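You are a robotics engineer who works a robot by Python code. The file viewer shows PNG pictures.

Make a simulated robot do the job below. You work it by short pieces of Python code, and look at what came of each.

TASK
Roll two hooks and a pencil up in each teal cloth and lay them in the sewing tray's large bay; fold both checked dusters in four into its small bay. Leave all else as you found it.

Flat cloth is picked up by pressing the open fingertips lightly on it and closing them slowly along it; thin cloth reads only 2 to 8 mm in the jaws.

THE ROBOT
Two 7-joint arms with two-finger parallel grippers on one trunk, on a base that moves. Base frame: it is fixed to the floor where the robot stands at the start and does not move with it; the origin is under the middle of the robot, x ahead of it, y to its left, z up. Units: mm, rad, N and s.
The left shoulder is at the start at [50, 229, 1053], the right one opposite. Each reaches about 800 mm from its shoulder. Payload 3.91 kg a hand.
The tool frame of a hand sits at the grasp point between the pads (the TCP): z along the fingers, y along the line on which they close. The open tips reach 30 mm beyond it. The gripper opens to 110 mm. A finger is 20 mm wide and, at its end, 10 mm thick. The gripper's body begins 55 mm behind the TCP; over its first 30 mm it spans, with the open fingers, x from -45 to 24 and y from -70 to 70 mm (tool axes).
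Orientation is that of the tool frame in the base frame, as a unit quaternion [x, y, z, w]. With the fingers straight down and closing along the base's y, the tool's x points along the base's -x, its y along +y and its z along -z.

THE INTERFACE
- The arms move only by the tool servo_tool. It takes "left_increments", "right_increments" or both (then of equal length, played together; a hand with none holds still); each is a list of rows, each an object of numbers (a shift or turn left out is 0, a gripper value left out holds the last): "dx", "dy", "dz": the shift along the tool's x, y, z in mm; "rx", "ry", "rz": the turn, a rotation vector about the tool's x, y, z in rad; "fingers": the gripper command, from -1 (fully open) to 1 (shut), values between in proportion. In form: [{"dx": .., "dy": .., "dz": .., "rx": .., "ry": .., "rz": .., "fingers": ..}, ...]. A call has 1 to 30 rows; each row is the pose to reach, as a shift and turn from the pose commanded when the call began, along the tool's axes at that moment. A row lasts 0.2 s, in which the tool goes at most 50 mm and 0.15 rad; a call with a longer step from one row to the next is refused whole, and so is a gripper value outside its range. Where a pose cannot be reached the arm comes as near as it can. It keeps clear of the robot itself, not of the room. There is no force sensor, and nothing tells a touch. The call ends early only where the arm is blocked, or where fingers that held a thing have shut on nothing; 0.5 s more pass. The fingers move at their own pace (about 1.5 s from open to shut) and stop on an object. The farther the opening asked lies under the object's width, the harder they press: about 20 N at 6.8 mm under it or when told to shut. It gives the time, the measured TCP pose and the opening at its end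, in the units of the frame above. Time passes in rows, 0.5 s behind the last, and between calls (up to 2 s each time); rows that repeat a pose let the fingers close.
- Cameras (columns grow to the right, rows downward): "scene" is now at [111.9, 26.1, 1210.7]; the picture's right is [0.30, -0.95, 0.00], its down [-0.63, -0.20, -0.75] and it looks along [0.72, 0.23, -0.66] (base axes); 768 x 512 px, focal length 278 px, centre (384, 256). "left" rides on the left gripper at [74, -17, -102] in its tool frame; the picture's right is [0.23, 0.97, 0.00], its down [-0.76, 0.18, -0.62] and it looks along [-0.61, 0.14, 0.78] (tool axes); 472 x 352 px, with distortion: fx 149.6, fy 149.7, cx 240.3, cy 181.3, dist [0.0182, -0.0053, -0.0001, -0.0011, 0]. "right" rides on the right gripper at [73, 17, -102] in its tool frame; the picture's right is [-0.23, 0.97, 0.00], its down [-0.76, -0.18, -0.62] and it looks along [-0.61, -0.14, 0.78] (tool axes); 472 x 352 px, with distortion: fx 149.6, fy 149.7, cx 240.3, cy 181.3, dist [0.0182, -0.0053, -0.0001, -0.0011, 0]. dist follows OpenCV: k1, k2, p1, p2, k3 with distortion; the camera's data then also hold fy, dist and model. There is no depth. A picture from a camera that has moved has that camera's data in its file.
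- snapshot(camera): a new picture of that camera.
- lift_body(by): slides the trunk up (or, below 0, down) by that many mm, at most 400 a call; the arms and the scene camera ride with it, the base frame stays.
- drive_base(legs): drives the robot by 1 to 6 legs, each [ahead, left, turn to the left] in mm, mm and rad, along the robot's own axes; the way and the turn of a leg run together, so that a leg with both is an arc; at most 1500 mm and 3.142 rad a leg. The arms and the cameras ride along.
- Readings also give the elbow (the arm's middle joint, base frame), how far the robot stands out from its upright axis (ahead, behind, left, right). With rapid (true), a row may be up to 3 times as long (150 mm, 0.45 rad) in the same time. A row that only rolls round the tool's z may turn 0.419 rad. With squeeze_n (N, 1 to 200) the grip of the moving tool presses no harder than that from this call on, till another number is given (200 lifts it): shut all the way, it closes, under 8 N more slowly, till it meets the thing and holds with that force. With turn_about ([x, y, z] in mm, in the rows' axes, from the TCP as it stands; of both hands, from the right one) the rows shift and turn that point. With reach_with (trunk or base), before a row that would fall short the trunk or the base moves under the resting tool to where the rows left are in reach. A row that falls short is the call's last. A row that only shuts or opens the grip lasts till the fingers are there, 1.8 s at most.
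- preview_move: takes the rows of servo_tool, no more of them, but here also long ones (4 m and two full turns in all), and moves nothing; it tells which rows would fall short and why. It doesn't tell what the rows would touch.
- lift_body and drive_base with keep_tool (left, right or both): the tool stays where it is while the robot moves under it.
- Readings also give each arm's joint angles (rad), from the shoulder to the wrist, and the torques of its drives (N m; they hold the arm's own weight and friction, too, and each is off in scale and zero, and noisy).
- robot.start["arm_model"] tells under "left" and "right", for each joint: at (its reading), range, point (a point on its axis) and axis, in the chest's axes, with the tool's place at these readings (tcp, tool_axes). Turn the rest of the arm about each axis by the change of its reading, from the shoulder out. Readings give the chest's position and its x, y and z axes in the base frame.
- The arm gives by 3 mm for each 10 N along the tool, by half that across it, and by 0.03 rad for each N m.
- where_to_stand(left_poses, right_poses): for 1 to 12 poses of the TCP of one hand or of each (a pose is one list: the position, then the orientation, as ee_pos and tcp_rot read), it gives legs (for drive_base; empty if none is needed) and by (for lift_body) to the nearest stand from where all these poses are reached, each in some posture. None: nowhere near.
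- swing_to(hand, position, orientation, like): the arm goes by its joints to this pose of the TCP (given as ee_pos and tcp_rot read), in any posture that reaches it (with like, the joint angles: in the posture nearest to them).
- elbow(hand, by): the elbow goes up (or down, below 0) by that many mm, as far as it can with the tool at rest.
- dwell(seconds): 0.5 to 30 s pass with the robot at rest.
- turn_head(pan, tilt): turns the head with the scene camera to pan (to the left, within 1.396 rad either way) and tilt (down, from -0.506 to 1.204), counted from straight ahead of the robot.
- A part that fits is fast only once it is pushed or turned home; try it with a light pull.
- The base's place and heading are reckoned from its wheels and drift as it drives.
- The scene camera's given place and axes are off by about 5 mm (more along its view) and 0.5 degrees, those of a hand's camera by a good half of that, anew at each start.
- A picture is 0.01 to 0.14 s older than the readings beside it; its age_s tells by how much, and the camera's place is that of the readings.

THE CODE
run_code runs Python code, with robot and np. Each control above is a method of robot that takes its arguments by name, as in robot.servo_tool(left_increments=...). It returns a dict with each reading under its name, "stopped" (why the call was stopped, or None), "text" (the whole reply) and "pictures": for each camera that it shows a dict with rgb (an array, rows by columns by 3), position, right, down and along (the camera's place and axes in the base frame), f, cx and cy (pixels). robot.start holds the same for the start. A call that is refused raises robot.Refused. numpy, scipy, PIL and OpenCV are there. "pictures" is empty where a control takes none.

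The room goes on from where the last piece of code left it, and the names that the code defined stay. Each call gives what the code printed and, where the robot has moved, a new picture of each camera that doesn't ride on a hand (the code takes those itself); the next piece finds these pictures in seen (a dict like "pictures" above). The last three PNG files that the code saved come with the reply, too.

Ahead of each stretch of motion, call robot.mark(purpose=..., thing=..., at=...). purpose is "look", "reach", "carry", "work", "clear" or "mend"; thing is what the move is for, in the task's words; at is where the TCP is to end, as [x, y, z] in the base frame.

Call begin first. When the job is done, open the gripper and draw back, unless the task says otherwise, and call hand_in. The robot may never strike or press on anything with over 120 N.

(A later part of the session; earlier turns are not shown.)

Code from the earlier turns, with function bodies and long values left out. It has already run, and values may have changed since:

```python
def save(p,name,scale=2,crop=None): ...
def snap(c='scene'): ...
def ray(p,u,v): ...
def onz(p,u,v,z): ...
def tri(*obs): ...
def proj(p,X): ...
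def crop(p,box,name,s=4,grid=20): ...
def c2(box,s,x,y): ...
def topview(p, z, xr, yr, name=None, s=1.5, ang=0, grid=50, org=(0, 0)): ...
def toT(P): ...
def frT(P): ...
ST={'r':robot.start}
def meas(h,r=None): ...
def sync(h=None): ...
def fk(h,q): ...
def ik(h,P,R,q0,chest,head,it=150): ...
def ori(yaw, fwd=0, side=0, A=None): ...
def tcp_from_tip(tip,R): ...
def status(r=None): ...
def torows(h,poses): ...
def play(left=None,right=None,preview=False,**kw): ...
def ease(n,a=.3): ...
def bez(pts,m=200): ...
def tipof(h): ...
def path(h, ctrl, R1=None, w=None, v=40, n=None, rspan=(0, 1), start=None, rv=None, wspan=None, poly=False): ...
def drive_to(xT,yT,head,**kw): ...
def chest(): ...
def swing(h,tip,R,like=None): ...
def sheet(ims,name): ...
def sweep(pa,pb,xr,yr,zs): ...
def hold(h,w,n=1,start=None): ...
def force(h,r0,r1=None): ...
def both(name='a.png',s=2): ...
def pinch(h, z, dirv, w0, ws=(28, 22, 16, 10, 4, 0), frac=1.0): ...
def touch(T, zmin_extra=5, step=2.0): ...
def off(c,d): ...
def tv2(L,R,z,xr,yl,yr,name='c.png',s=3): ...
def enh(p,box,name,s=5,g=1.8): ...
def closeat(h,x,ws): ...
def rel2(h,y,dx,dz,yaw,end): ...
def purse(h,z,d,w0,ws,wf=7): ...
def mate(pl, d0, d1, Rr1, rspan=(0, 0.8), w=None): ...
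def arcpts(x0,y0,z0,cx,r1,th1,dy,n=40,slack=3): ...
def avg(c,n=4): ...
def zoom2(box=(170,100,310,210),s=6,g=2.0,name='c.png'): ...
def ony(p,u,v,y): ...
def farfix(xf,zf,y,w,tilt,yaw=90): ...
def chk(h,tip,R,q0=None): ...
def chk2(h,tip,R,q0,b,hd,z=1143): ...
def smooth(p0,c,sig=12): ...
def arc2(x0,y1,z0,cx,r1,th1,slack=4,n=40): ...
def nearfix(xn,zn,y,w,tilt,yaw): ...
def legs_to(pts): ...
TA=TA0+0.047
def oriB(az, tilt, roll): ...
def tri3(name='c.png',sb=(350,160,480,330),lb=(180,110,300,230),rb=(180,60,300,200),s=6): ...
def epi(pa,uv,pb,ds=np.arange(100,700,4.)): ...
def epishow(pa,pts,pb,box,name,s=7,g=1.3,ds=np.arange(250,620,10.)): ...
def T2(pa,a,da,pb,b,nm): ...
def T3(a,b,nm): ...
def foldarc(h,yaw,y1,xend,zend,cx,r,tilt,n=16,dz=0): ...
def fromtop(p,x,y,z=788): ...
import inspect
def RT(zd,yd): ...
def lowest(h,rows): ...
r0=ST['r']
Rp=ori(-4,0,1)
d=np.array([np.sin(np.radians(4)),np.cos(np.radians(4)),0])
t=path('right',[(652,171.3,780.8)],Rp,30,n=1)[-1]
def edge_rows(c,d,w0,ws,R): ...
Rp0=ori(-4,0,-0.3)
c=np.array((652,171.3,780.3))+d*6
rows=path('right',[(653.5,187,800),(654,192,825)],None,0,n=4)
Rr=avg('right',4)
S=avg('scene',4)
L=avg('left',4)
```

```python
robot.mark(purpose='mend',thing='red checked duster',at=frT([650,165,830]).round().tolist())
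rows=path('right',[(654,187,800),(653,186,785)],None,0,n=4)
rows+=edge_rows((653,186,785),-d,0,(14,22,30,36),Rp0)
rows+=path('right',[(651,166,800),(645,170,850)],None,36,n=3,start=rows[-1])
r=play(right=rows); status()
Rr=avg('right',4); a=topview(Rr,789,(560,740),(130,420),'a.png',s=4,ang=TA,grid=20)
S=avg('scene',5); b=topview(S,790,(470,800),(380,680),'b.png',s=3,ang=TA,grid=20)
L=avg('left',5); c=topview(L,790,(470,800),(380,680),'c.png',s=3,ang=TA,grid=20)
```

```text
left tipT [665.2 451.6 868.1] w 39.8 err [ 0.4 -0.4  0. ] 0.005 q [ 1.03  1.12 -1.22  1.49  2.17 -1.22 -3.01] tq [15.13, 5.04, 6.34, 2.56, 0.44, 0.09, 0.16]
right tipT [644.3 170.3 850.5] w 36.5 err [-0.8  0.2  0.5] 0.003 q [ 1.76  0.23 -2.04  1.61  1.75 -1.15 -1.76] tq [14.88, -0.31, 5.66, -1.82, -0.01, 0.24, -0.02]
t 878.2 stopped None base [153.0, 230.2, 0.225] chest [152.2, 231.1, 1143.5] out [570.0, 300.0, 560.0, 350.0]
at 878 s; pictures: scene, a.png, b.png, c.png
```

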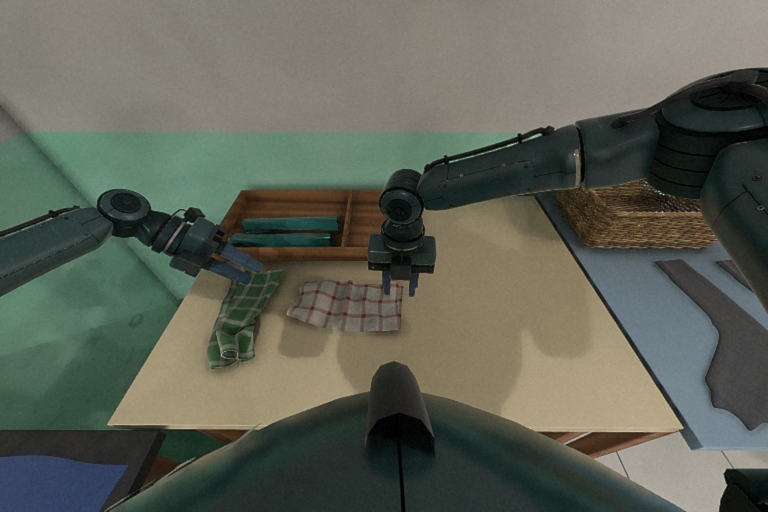

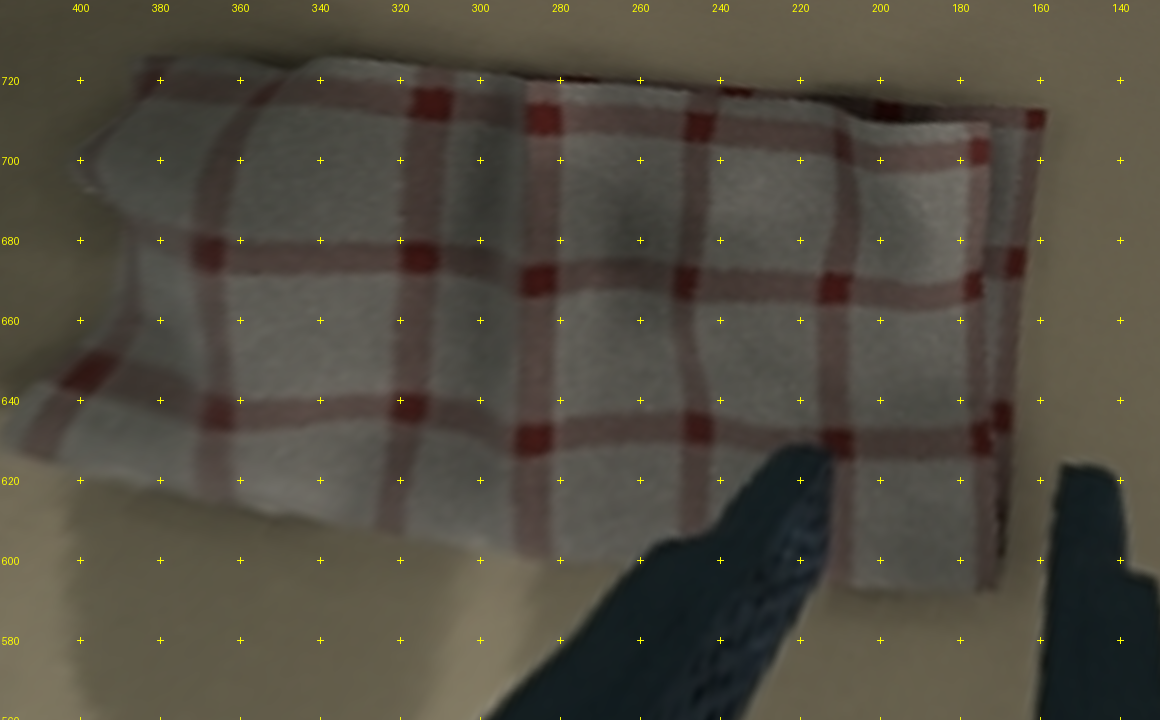

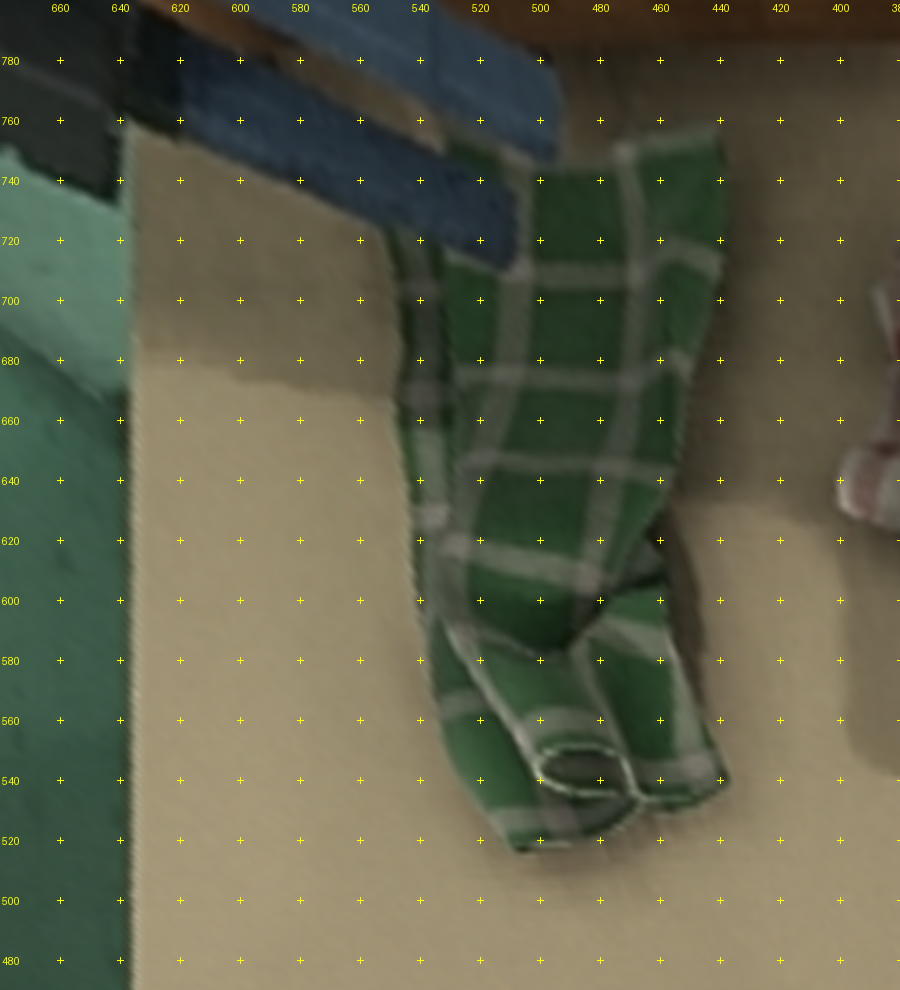

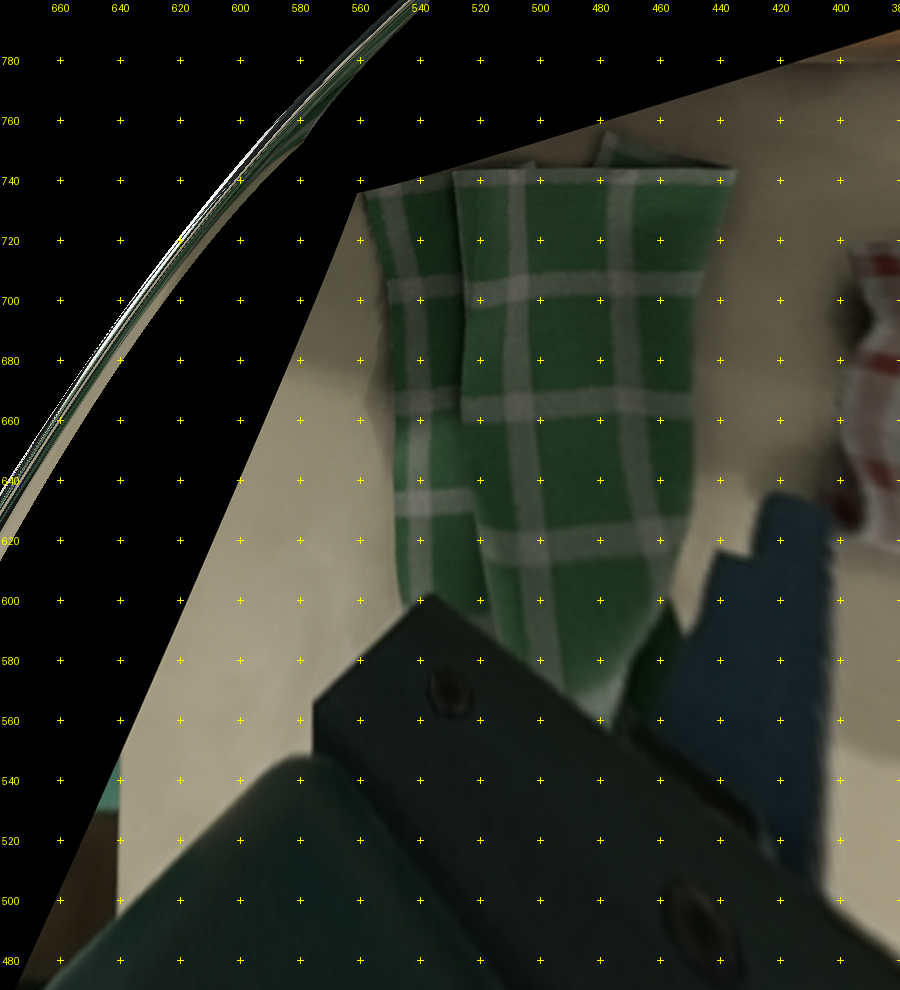

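```python
print(fromtop(L,744,435,790))
for nm,lp,sp in [('corner',(744,435),(757,441)),('m(470,far)',(741,473),(750,471)),('m(470,2)',(705,473),(708,469)),('edge2',(706,446),(712,440)),('edge3',(665,449),(681,451)),('m(470,3)',(666,471),(673,468)),('edge4',(623,451),(642,456))]:
    l=fromtop(L,*lp,790); s=fromtop(S,*sp,790)
    l=l[-2:]; s=s[-2:]
    X,e=tri((S,s[0]-1.8,s[1]+3.5),(L,*l)); print(nm,toT(X).round(),np.round(e,1))
enh(L,(90,20,230,220),'a.png',5,1.5); enh(S,(200,255,300,375),'b.png',8,1.5)
Rr=avg('right',4); enh(Rr,(0,60,200,220),'c.png',5,1.6)
```

```text
(np.float64(213.67176156958783), np.float64(44.66832374980265))
corner [743. 440. 795.] [1.1 1.1]
m(470,far) [741. 473. 789.] [0.5 0.5]
m(470,2) [703. 472. 785.] [1.6 1.6]
edge2 [705. 443. 786.] [0.1 0.1]
edge3 [668. 451. 794.] [1.2 1.2]
m(470,3) [665. 470. 788.] [0.1 0.1]
edge4 [628. 454. 796.] [1.1 1.1]
at 878 s; pictures: a.png, b.png, c.png
```

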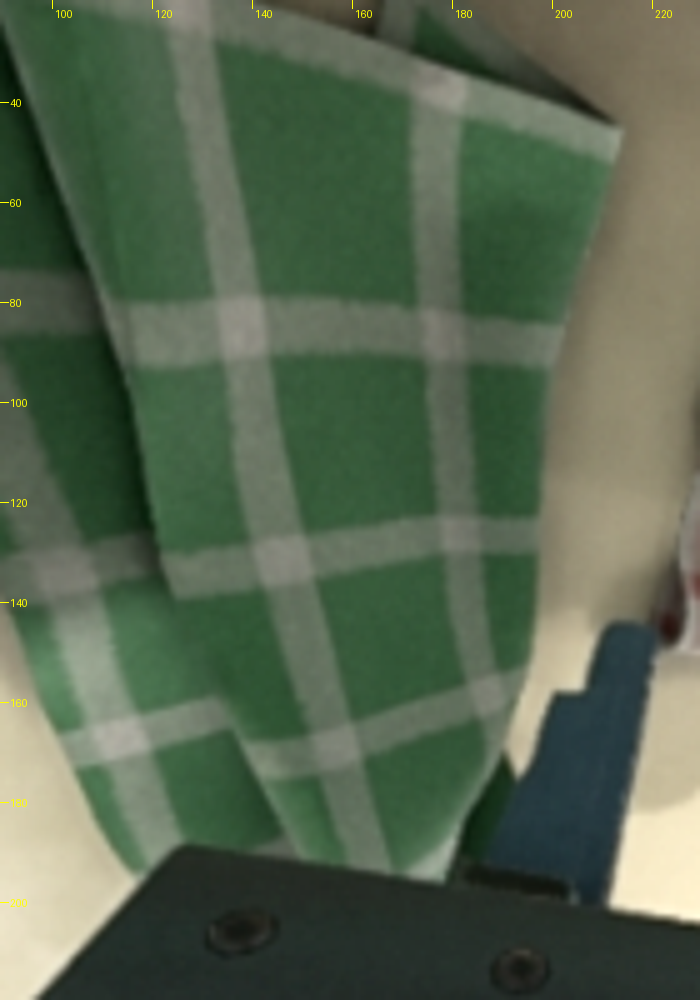

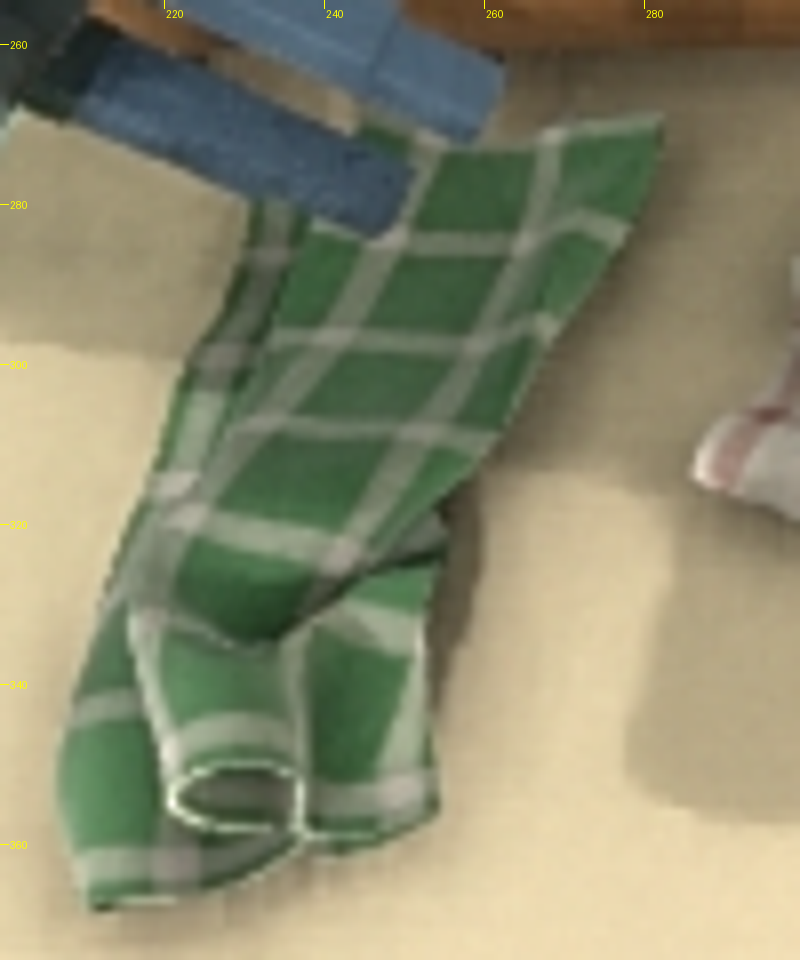

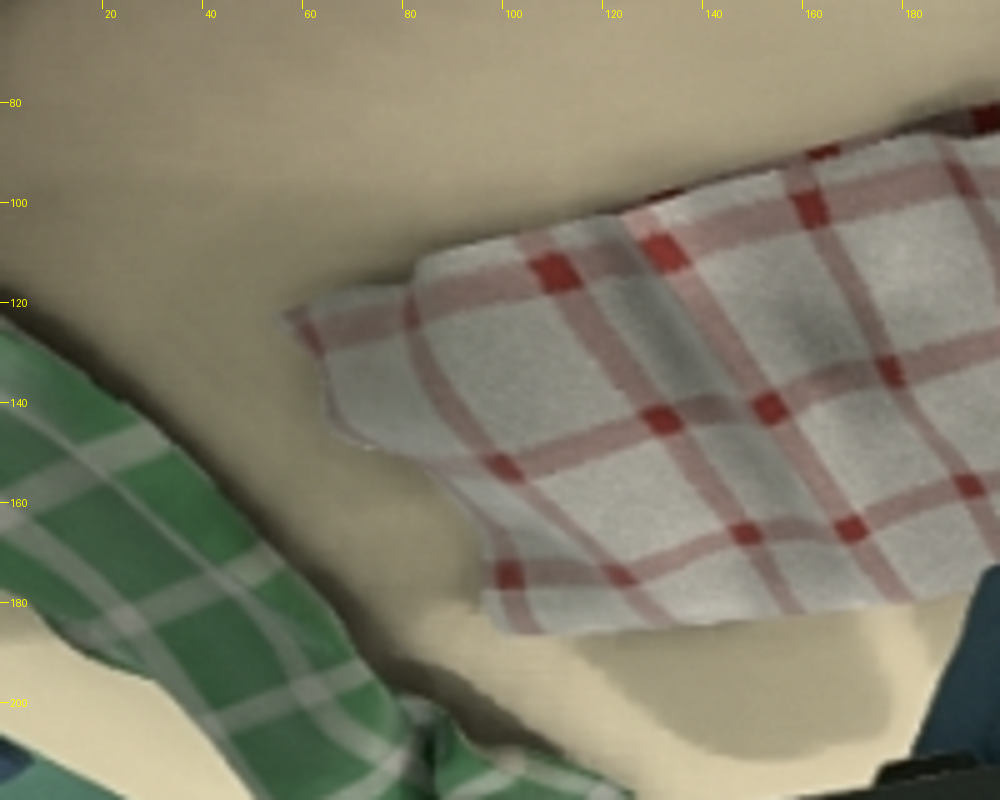

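```python
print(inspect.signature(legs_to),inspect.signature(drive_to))
print(legs_to(199,272,0.14))
import dis
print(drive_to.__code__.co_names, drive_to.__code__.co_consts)
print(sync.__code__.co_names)
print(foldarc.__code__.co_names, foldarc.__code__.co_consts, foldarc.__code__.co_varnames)
print({k:(np.round(v,1) if not isinstance(v,(str,dict,type(None))) else v) for k,v in ST['r'].items() if 'elbow' in k})
a=topview(S,786,(380,1100),(-320,700),'a.png',s=1.4,ang=TA,grid=50)
```

```text
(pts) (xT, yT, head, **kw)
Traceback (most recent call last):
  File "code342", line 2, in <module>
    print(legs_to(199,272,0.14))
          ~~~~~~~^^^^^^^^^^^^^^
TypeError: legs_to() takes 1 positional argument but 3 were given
at 878 s; pictures: none, as the robot has not moved
```

```python
print(legs_to([(199,272,0.14)]), legs_to([(199,191,0)]))
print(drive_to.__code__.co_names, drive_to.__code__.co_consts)
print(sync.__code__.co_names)
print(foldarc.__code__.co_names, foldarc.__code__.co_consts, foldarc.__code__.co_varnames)
print({k:v for k,v in ST['r'].items() if 'elbow' in k})
a=topview(S,786,(250,1100),(-320,900),'a.png',s=1.3,ang=TA,grid=50)
```

```text
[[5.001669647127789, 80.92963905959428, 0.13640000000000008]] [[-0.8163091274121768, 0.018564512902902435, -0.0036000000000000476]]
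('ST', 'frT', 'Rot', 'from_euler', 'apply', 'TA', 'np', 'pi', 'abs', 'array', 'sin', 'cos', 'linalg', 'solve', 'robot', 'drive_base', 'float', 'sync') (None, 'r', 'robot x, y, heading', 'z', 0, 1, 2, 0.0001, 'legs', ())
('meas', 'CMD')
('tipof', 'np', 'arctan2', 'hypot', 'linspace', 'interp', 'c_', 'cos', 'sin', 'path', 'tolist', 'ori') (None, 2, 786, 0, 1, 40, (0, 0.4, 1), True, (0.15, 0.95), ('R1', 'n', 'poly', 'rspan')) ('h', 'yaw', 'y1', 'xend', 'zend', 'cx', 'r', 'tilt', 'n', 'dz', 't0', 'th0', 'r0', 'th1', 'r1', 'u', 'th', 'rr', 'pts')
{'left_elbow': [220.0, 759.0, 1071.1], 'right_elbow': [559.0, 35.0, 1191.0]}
at 878 s; pictures: a.png
```

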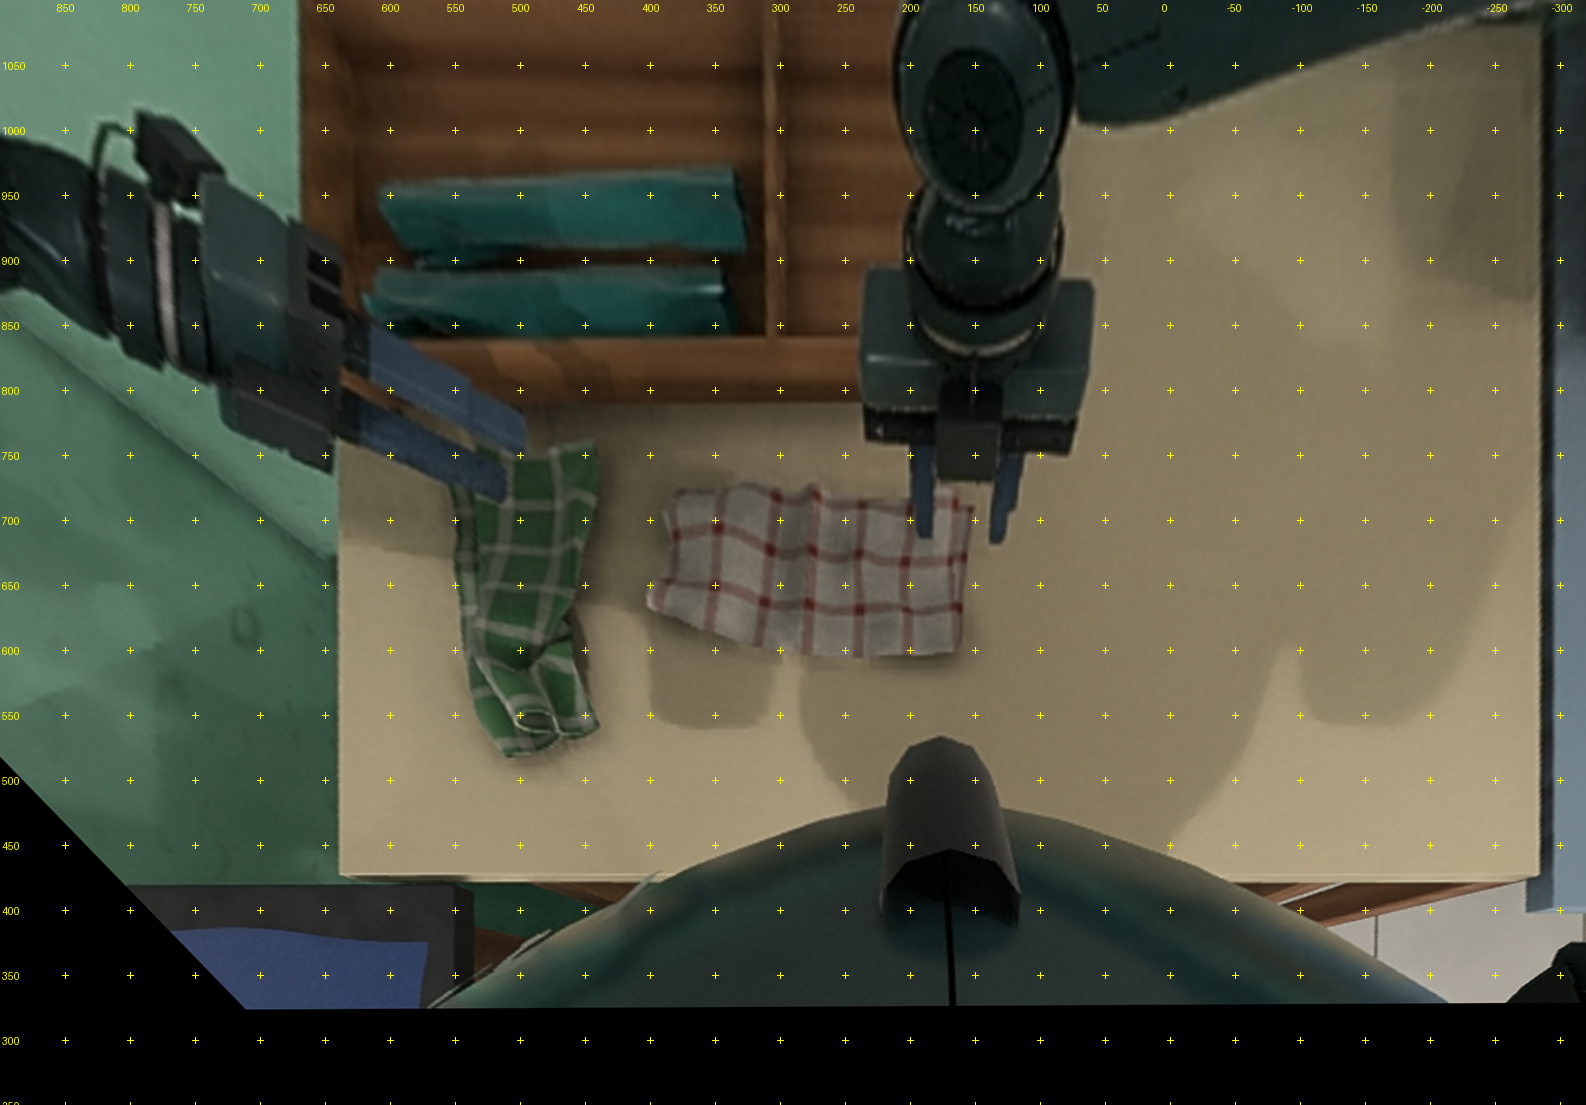

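```python
robot.mark(purpose='reach',thing='green checked duster',at=frT([560,455,820]).round().tolist())
r=drive_to(199,270,0.12); status()
S=avg('scene',5)
a=topview(S,786,(380,850),(100,760),'a.png',s=2.2,ang=TA,grid=20)
```

```text
left tipT [629.8 584.  868.2] w 39.8 err [0. 0. 0.] 0.0 q [ 1.03  1.12 -1.22  1.49  2.17 -1.22 -3.01] tq [14.78, 4.3, 6.27, 1.79, 0.43, 0.08, 0.18]
right tipT [642.4 302.  850. ] w 36.5 err [0. 0. 0.] 0.0 q [ 1.76  0.23 -2.04  1.61  1.75 -1.15 -1.77] tq [14.59, 0.4, 6.33, -0.7, -0.11, 0.4, 0.06]
t 879.7 stopped None base [134.6, 309.0, 0.345] chest [133.2, 308.1, 1143.5] out [570.0, 300.0, 560.0, 350.0]
at 880 s; pictures: scene, a.png
```

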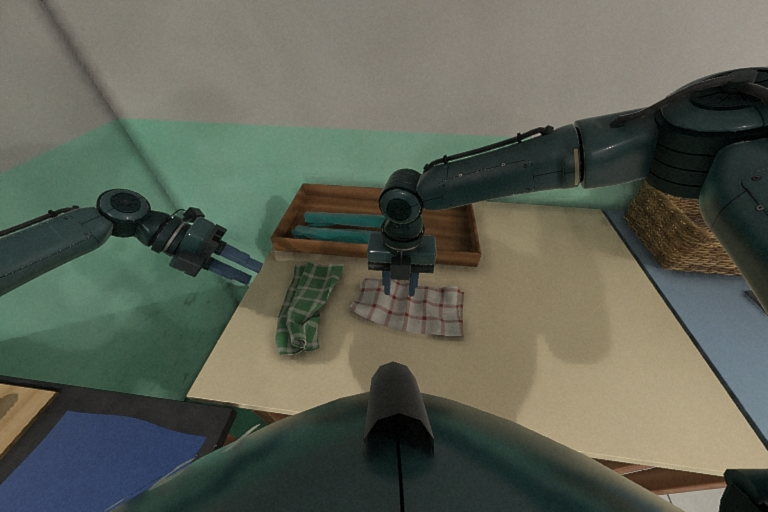

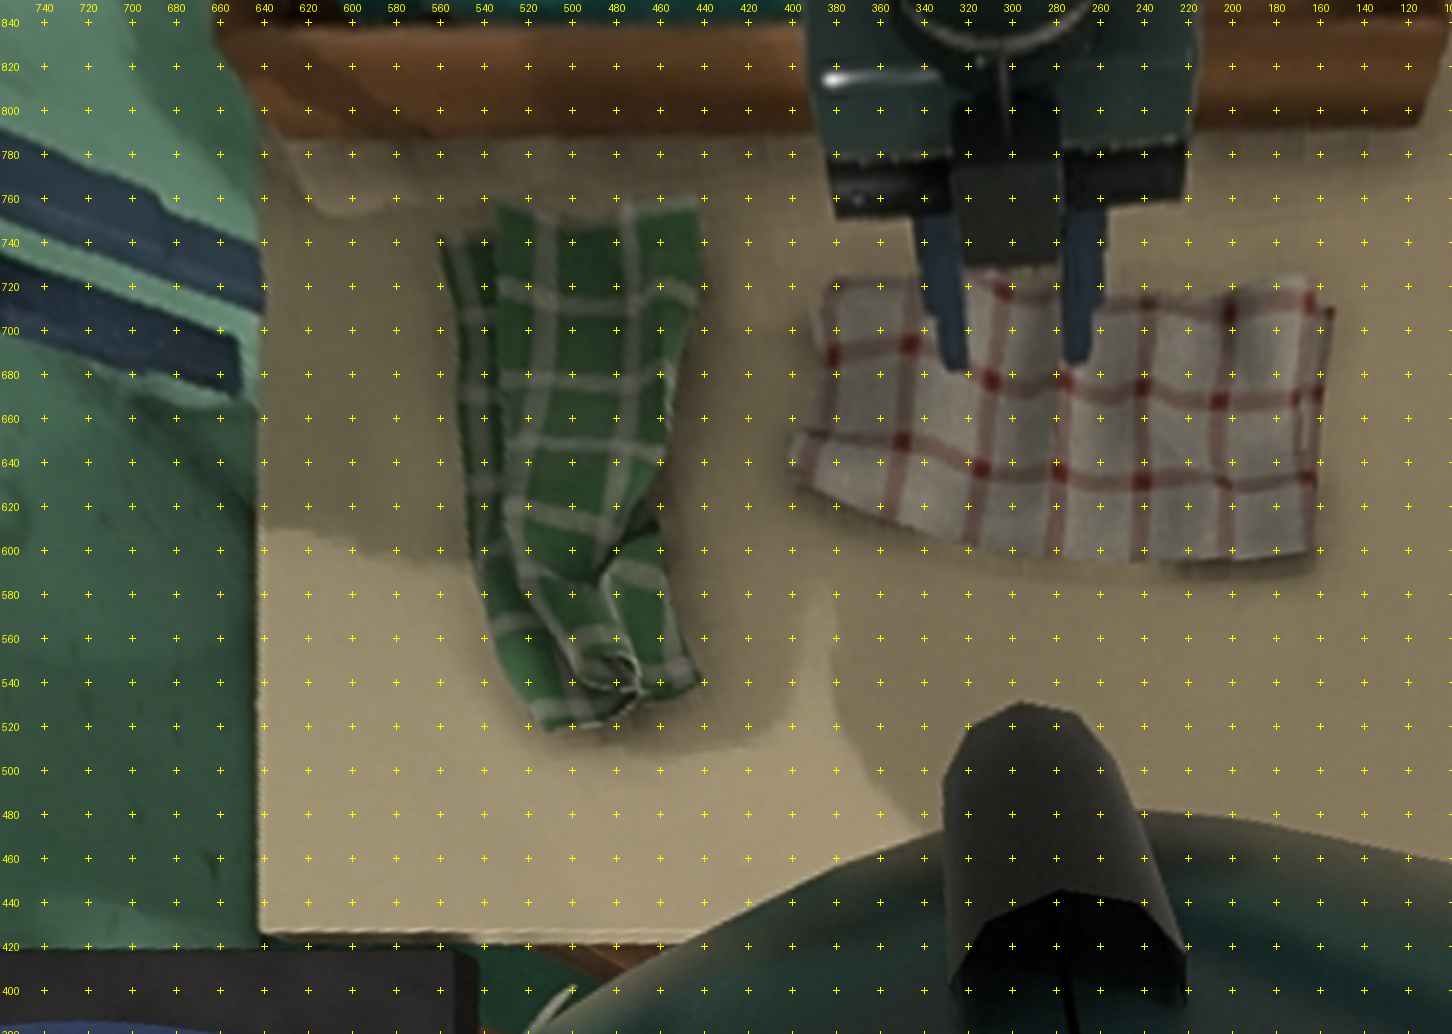

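```python
pl=path('left',[(600,530,880),(560,460,845)],ori(105,0,0),36)
print(len(pl)); r=play(left=pl); status()
S,L,Rr=tri3('c.png',sb=(265,290,345,370),lb=(170,70,320,200),rb=(20,120,170,260),s=4)
a=topview(L,790,(490,660),(400,560),'a.png',s=6,ang=TA,grid=10)
```

```text
17
left tipT [559.9 460.8 844.7] w 35.8 err [-0.1  0.9 -0.3] 0.005 q [ 1.25  0.75 -1.47  2.05  1.31 -1.57 -0.15] tq [14.98, -0.35, 5.5, 1.85, 0.01, -0.09, 0.17]
right tipT [642.2 302.5 850. ] w 36.5 err [-0.2  0.6  0. ] 0.002 q [ 1.76  0.23 -2.04  1.61  1.75 -1.15 -1.77] tq [14.52, 0.08, 6.25, -0.83, -0.07, 0.33, 0.07]
t 883.6 stopped None base [134.5, 309.3, 0.345] chest [133.0, 308.5, 1143.5] out [540.0, 300.0, 490.0, 350.0]
at 884 s; pictures: scene, c.png, a.png
```

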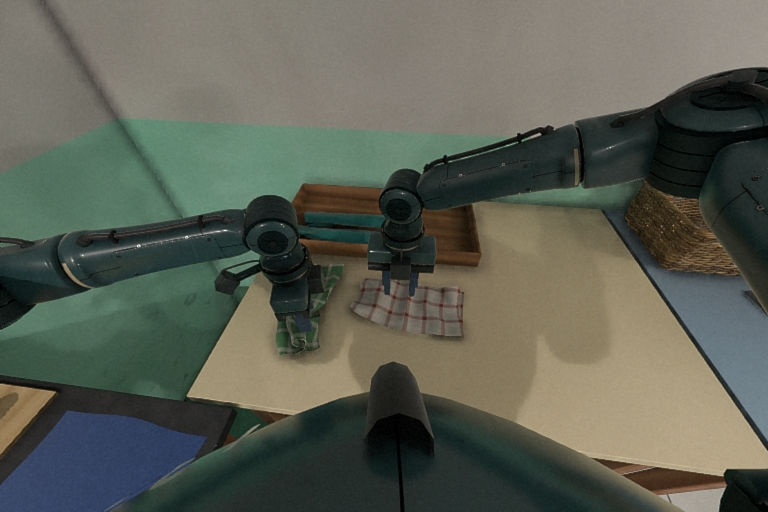

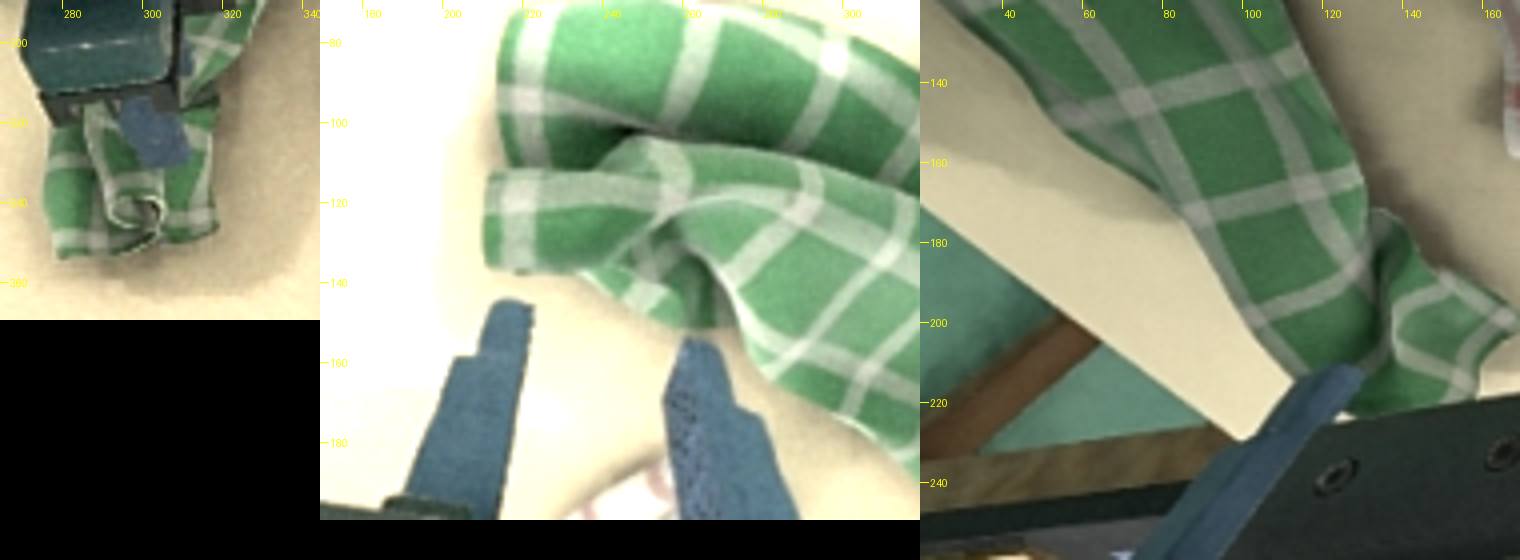

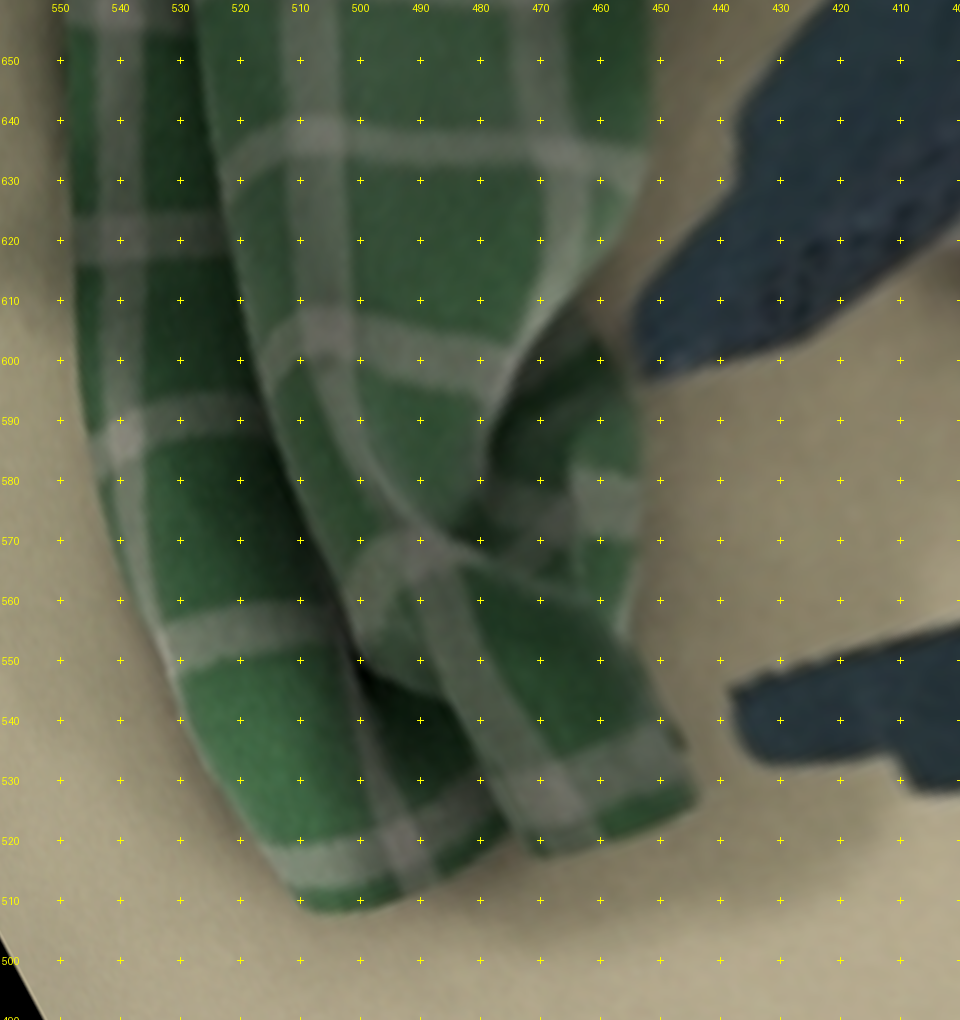

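```python
robot.mark(purpose='reach',thing='green checked duster',at=frT([716,456,812]).round().tolist())
pl=path('left',[(640,460,850),(705,457,835),(714,456,808)],ori(90,0,0),36)
pr=path('right',[(635,270,900),(630,230,960)],ori(-90,0,35),40)
n=max(len(pl),len(pr)); 
pl=path('left',[(640,460,850),(705,457,835),(714,456,808)],ori(90,0,0),36,n=n)
r=play(left=pl,right=pr); status()
L=avg('left',4)
a=topview(L,792,(650,790),(400,560),'a.png',s=6,ang=TA,grid=10)
```

```text
left tipT [713.8 455.9 808. ] w 35.8 err [-0.1 -0.   0. ] 0.003 q [ 1.29  0.42 -1.48  1.3   1.33 -1.47 -0.81] tq [21.27, 0.47, 5.54, 2.42, -0.01, -0.01, 0.15]
right tipT [630.7 229.6 960.3] w 40.5 err [ 0.7 -0.3  0.3] 0.006 q [ 1.93  0.91 -2.01  2.02  2.02 -0.8  -0.56] tq [11.06, -2.0, 6.91, -1.07, 0.24, 0.67, 0.05]
t 887.7 stopped None base [134.5, 309.3, 0.345] chest [133.0, 308.5, 1143.2] out [600.0, 300.0, 400.0, 530.0]
at 888 s; pictures: scene, a.png
```

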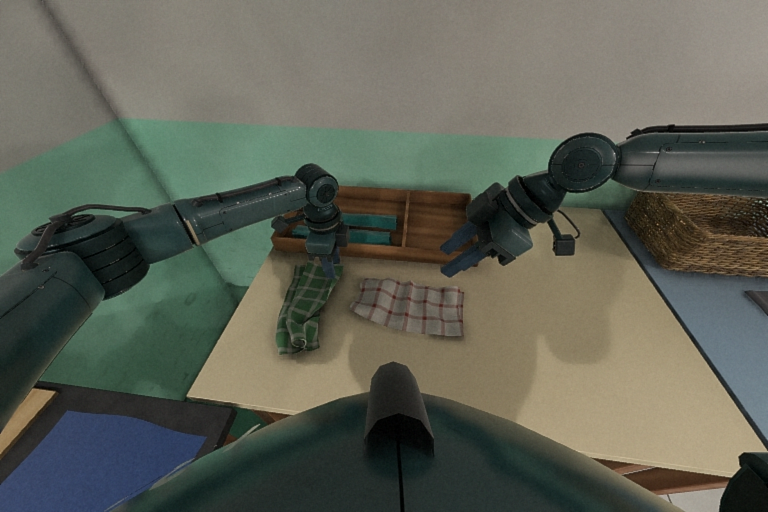

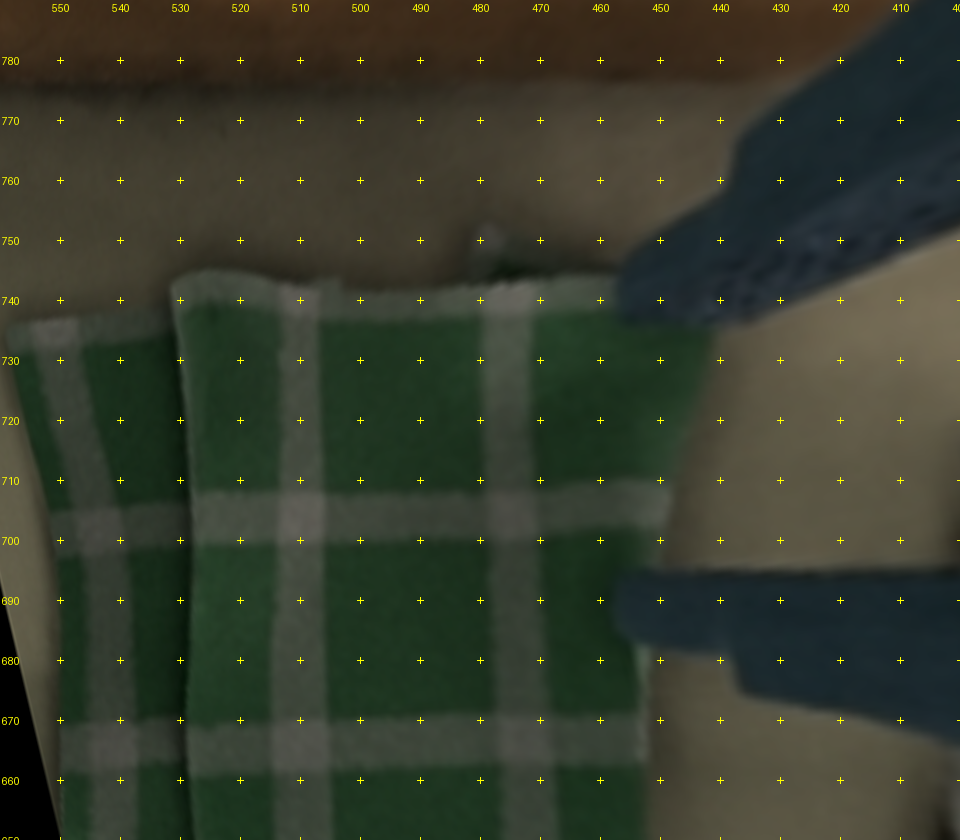

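```python
robot.mark(purpose='work',thing='green checked duster',at=frT([713,463,811]).round().tolist())
r0=ST['r']
rows=path('left',[(713,463,796),(713,463,780.3)],None,36,n=4); st=rows[-1]
for w in (30,24,18,12,6,0): rows+=hold('left',w,1,start=st)
r=play(left=rows); status(); print(force('left',r0))
robot.mark(purpose='carry',thing='green checked duster',at=frT([640,500,1140]).round().tolist())
rows=path('left',[(711,464,800),(705,468,835)],None,0,n=3)
r=play(left=rows); status()
L=avg('left',3); enh(L,(140,60,340,220),'a.png',4,1.6)
```

```text
left tipT [712.5 463.  782.1] w 2.5 err [-0.6  0.1  1.8] 0.004 q [ 1.24  0.43 -1.49  1.27  1.3  -1.42 -0.84] tq [16.99, 0.96, 4.72, 0.67, -0.07, 0.04, 0.06]
right tipT [630.4 229.5 960.4] w 40.5 err [ 0.3 -0.4  0.4] 0.006 q [ 1.93  0.91 -2.01  2.02  2.02 -0.8  -0.56] tq [11.49, -2.27, 6.34, -1.04, 0.17, 0.76, 0.06]
t 891.3 stopped None base [134.5, 309.3, 0.345] chest [132.8, 308.3, 1143.2] out [590.0, 300.0, 400.0, 530.0]
[ 0.7  0.1 -6.1]
left tipT [703.8 468.2 834.8] w 2.5 err [-1.2  0.3 -0.2] 0.003 q [ 1.33  0.48 -1.48  1.39  1.36 -1.51 -0.79] tq [21.05, 0.55, 5.9, 2.16, 0.01, -0.12, 0.16]
right tipT [630.8 229.6 960.1] w 40.5 err [ 0.8 -0.3  0.1] 0.006 q [ 1.93  0.91 -2.01  2.02  2.02 -0.8  -0.56] tq [11.95, -2.19, 6.43, -0.87, 0.11, 0.76, 0.0]
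t 892.4 stopped None base [134.5, 309.3, 0.345] chest [133.0, 308.5, 1143.0] out [590.0, 300.0, 420.0, 530.0]
at 893 s; pictures: scene, a.png
```

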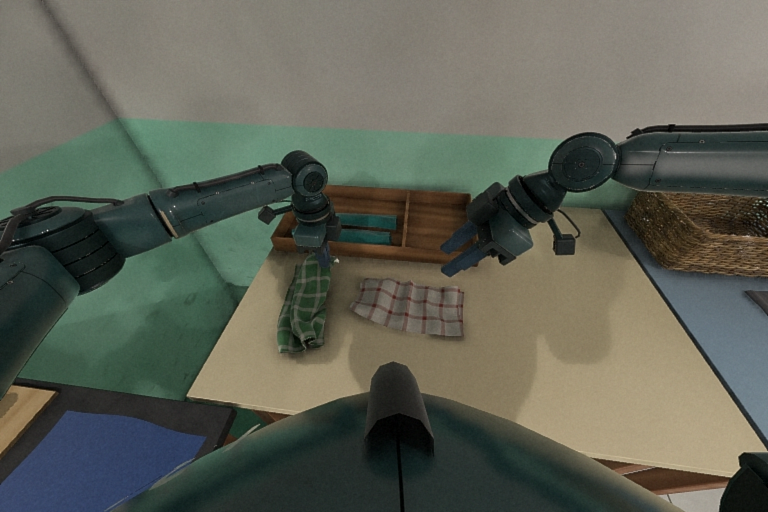

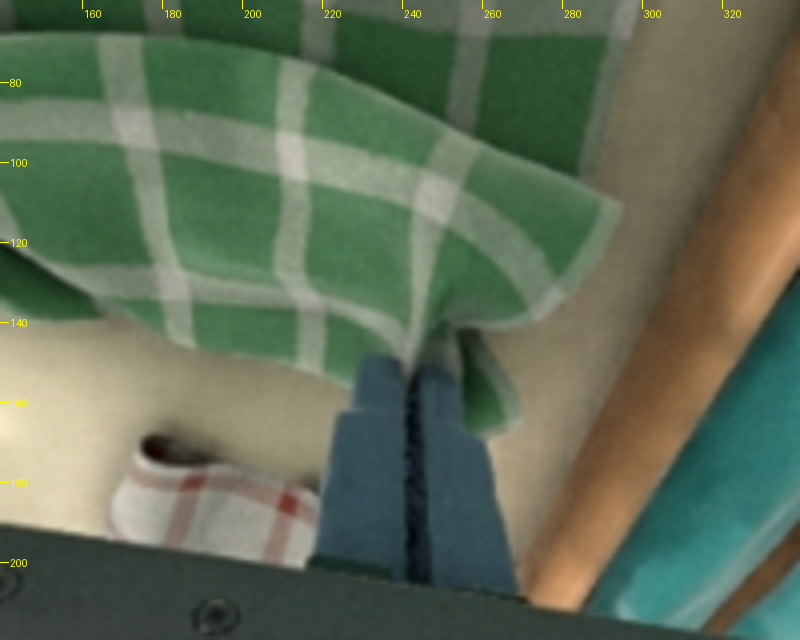

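```python
rows=path('left',[(670,478,930),(640,480,1040),(635,470,1110)],ori(90,10,-20),0)
print(len(rows)); r=play(left=rows); status()
S,L,Rr=tri3('c.png',sb=(240,130,400,340),lb=(150,20,330,220),rb=(140,40,340,260),s=3)
enh(S,(230,140,380,330),'e.png',6,1.5)
```

```text
10
left tipT [ 635.   470.6 1110.2] w 2.5 err [-0.   0.5  0.2] 0.005 q [ 1.64  0.79 -1.1   1.77  1.82 -1.69 -0.67] tq [15.92, -1.23, 5.62, -0.64, 0.02, 0.53, 0.03]
right tipT [630.9 229.7 960.1] w 40.5 err [ 0.8 -0.2  0.1] 0.006 q [ 1.93  0.91 -2.01  2.02  2.02 -0.8  -0.56] tq [11.48, -2.29, 6.42, -0.86, 0.23, 0.76, 0.07]
t 895.1 stopped None base [134.5, 309.3, 0.345] chest [133.1, 308.3, 1141.9] out [510.0, 300.0, 510.0, 530.0]
at 896 s; pictures: scene, c.png, e.png
```

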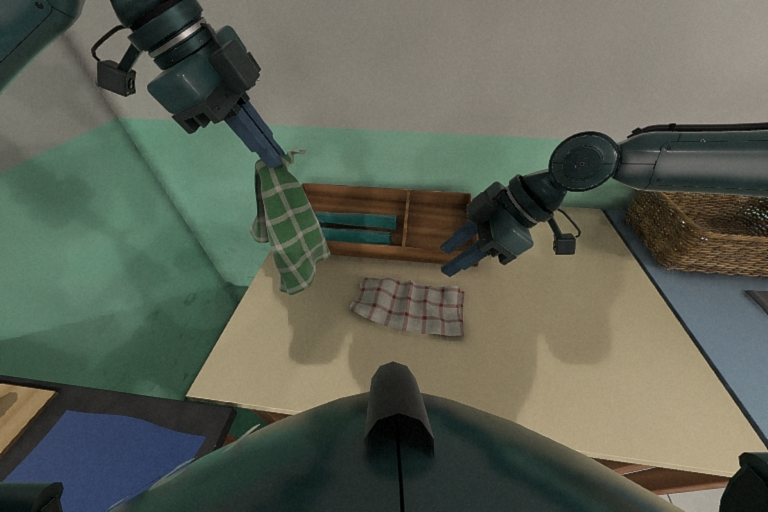

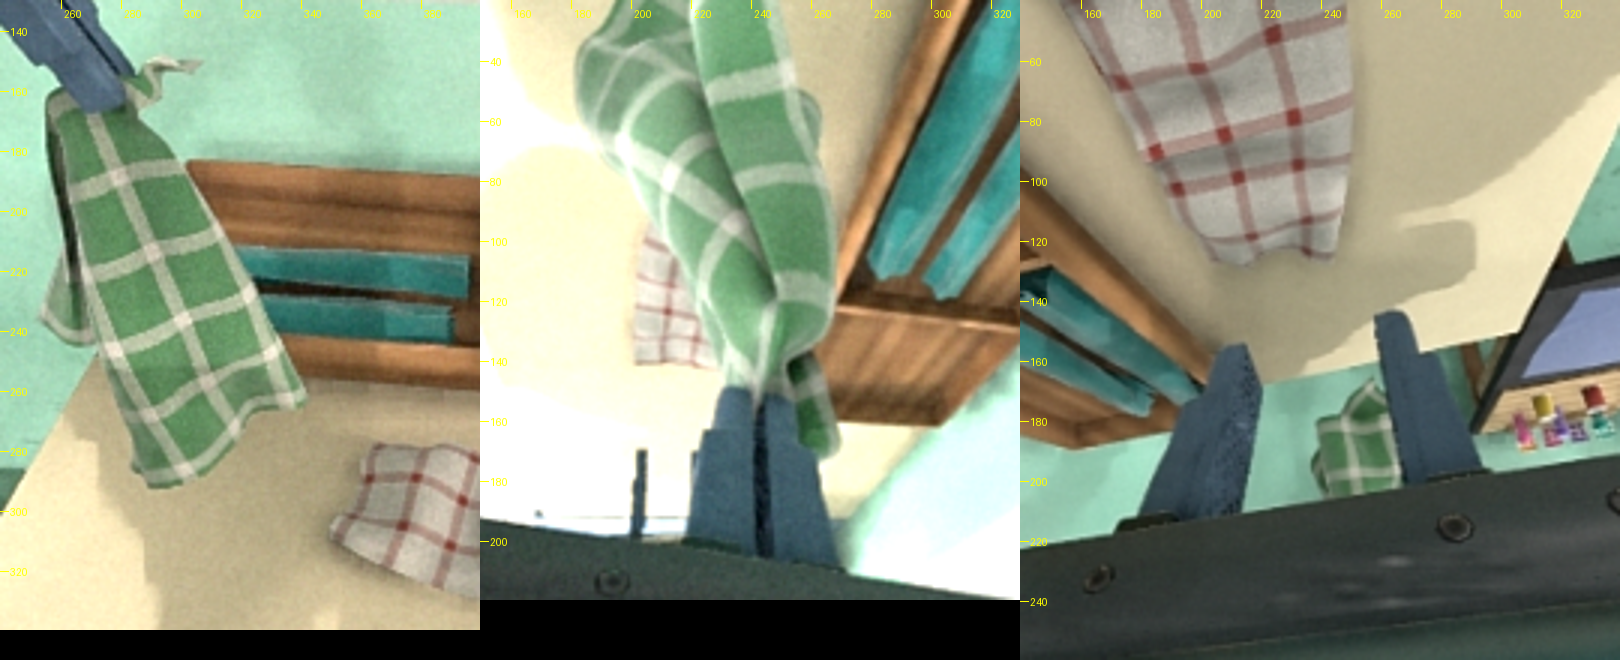

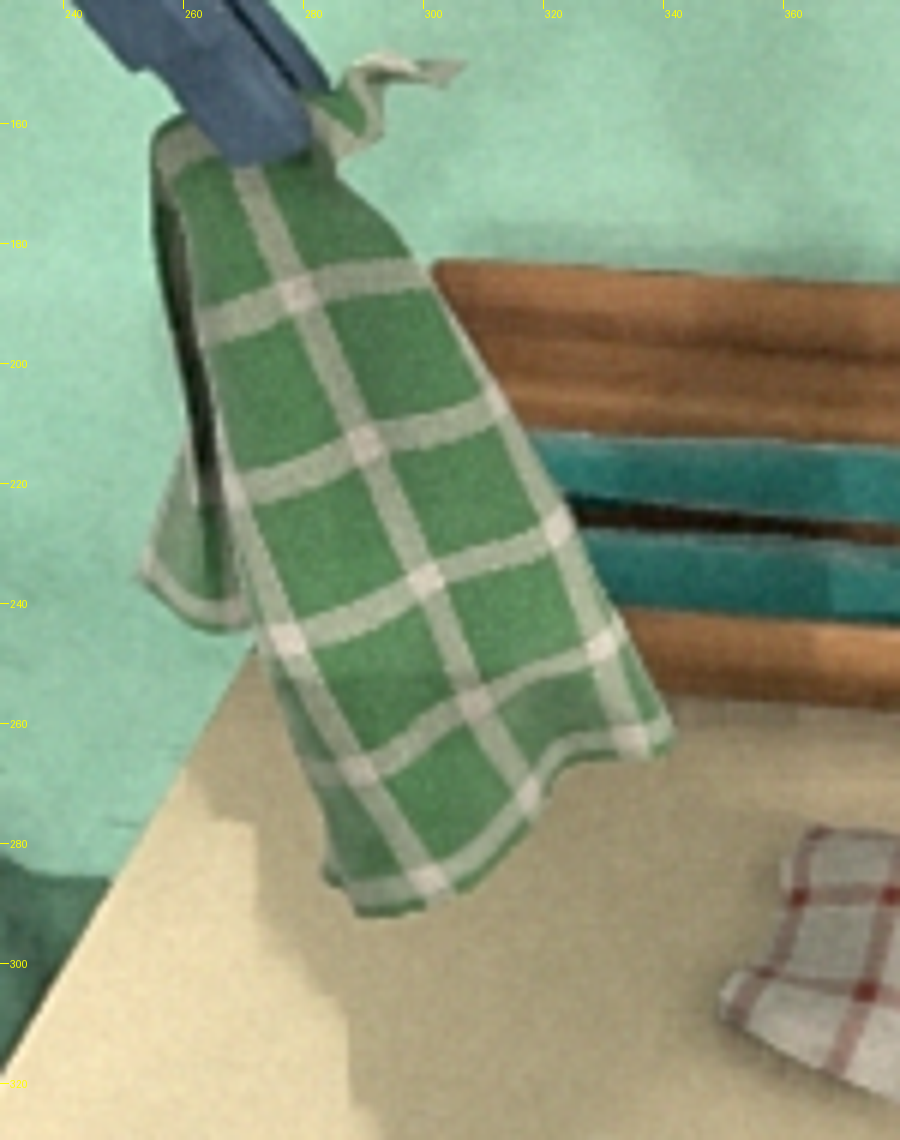

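```python
robot.mark(purpose='reach',thing='green checked duster',at=frT([660,400,920]).round().tolist())
pr=path('right',[(650,270,940),(665,310,925)],ori(-90,0,62),40)
print(lowest('right',pr)[-1]); r=play(right=pr); status()
S,L,Rr=tri3('c.png',sb=(240,130,400,340),lb=(150,0,330,220),rb=(160,60,320,220),s=3)
enh(Rr,(180,70,310,210),'e.png',8,1.3)
```

```text
[668, 167, 895]
left tipT [ 634.8  470.6 1109.8] w 2.5 err [-0.3  0.5 -0.2] 0.005 q [ 1.64  0.79 -1.1   1.77  1.81 -1.68 -0.67] tq [16.93, -0.34, 5.96, -1.01, 0.09, 0.52, 0.06]
right tipT [666.6 310.4 925.3] w 40.5 err [1.5 0.5 0.4] 0.004 q [ 1.4   0.83 -1.71  1.79  2.35 -0.5  -1.12] tq [13.04, -0.02, 7.0, 0.82, 0.2, 0.72, 0.12]
t 897.0 stopped None base [134.5, 309.3, 0.345] chest [133.0, 308.4, 1144.8] out [520.0, 300.0, 510.0, 510.0]
at 897 s; pictures: scene, c.png, e.png
```

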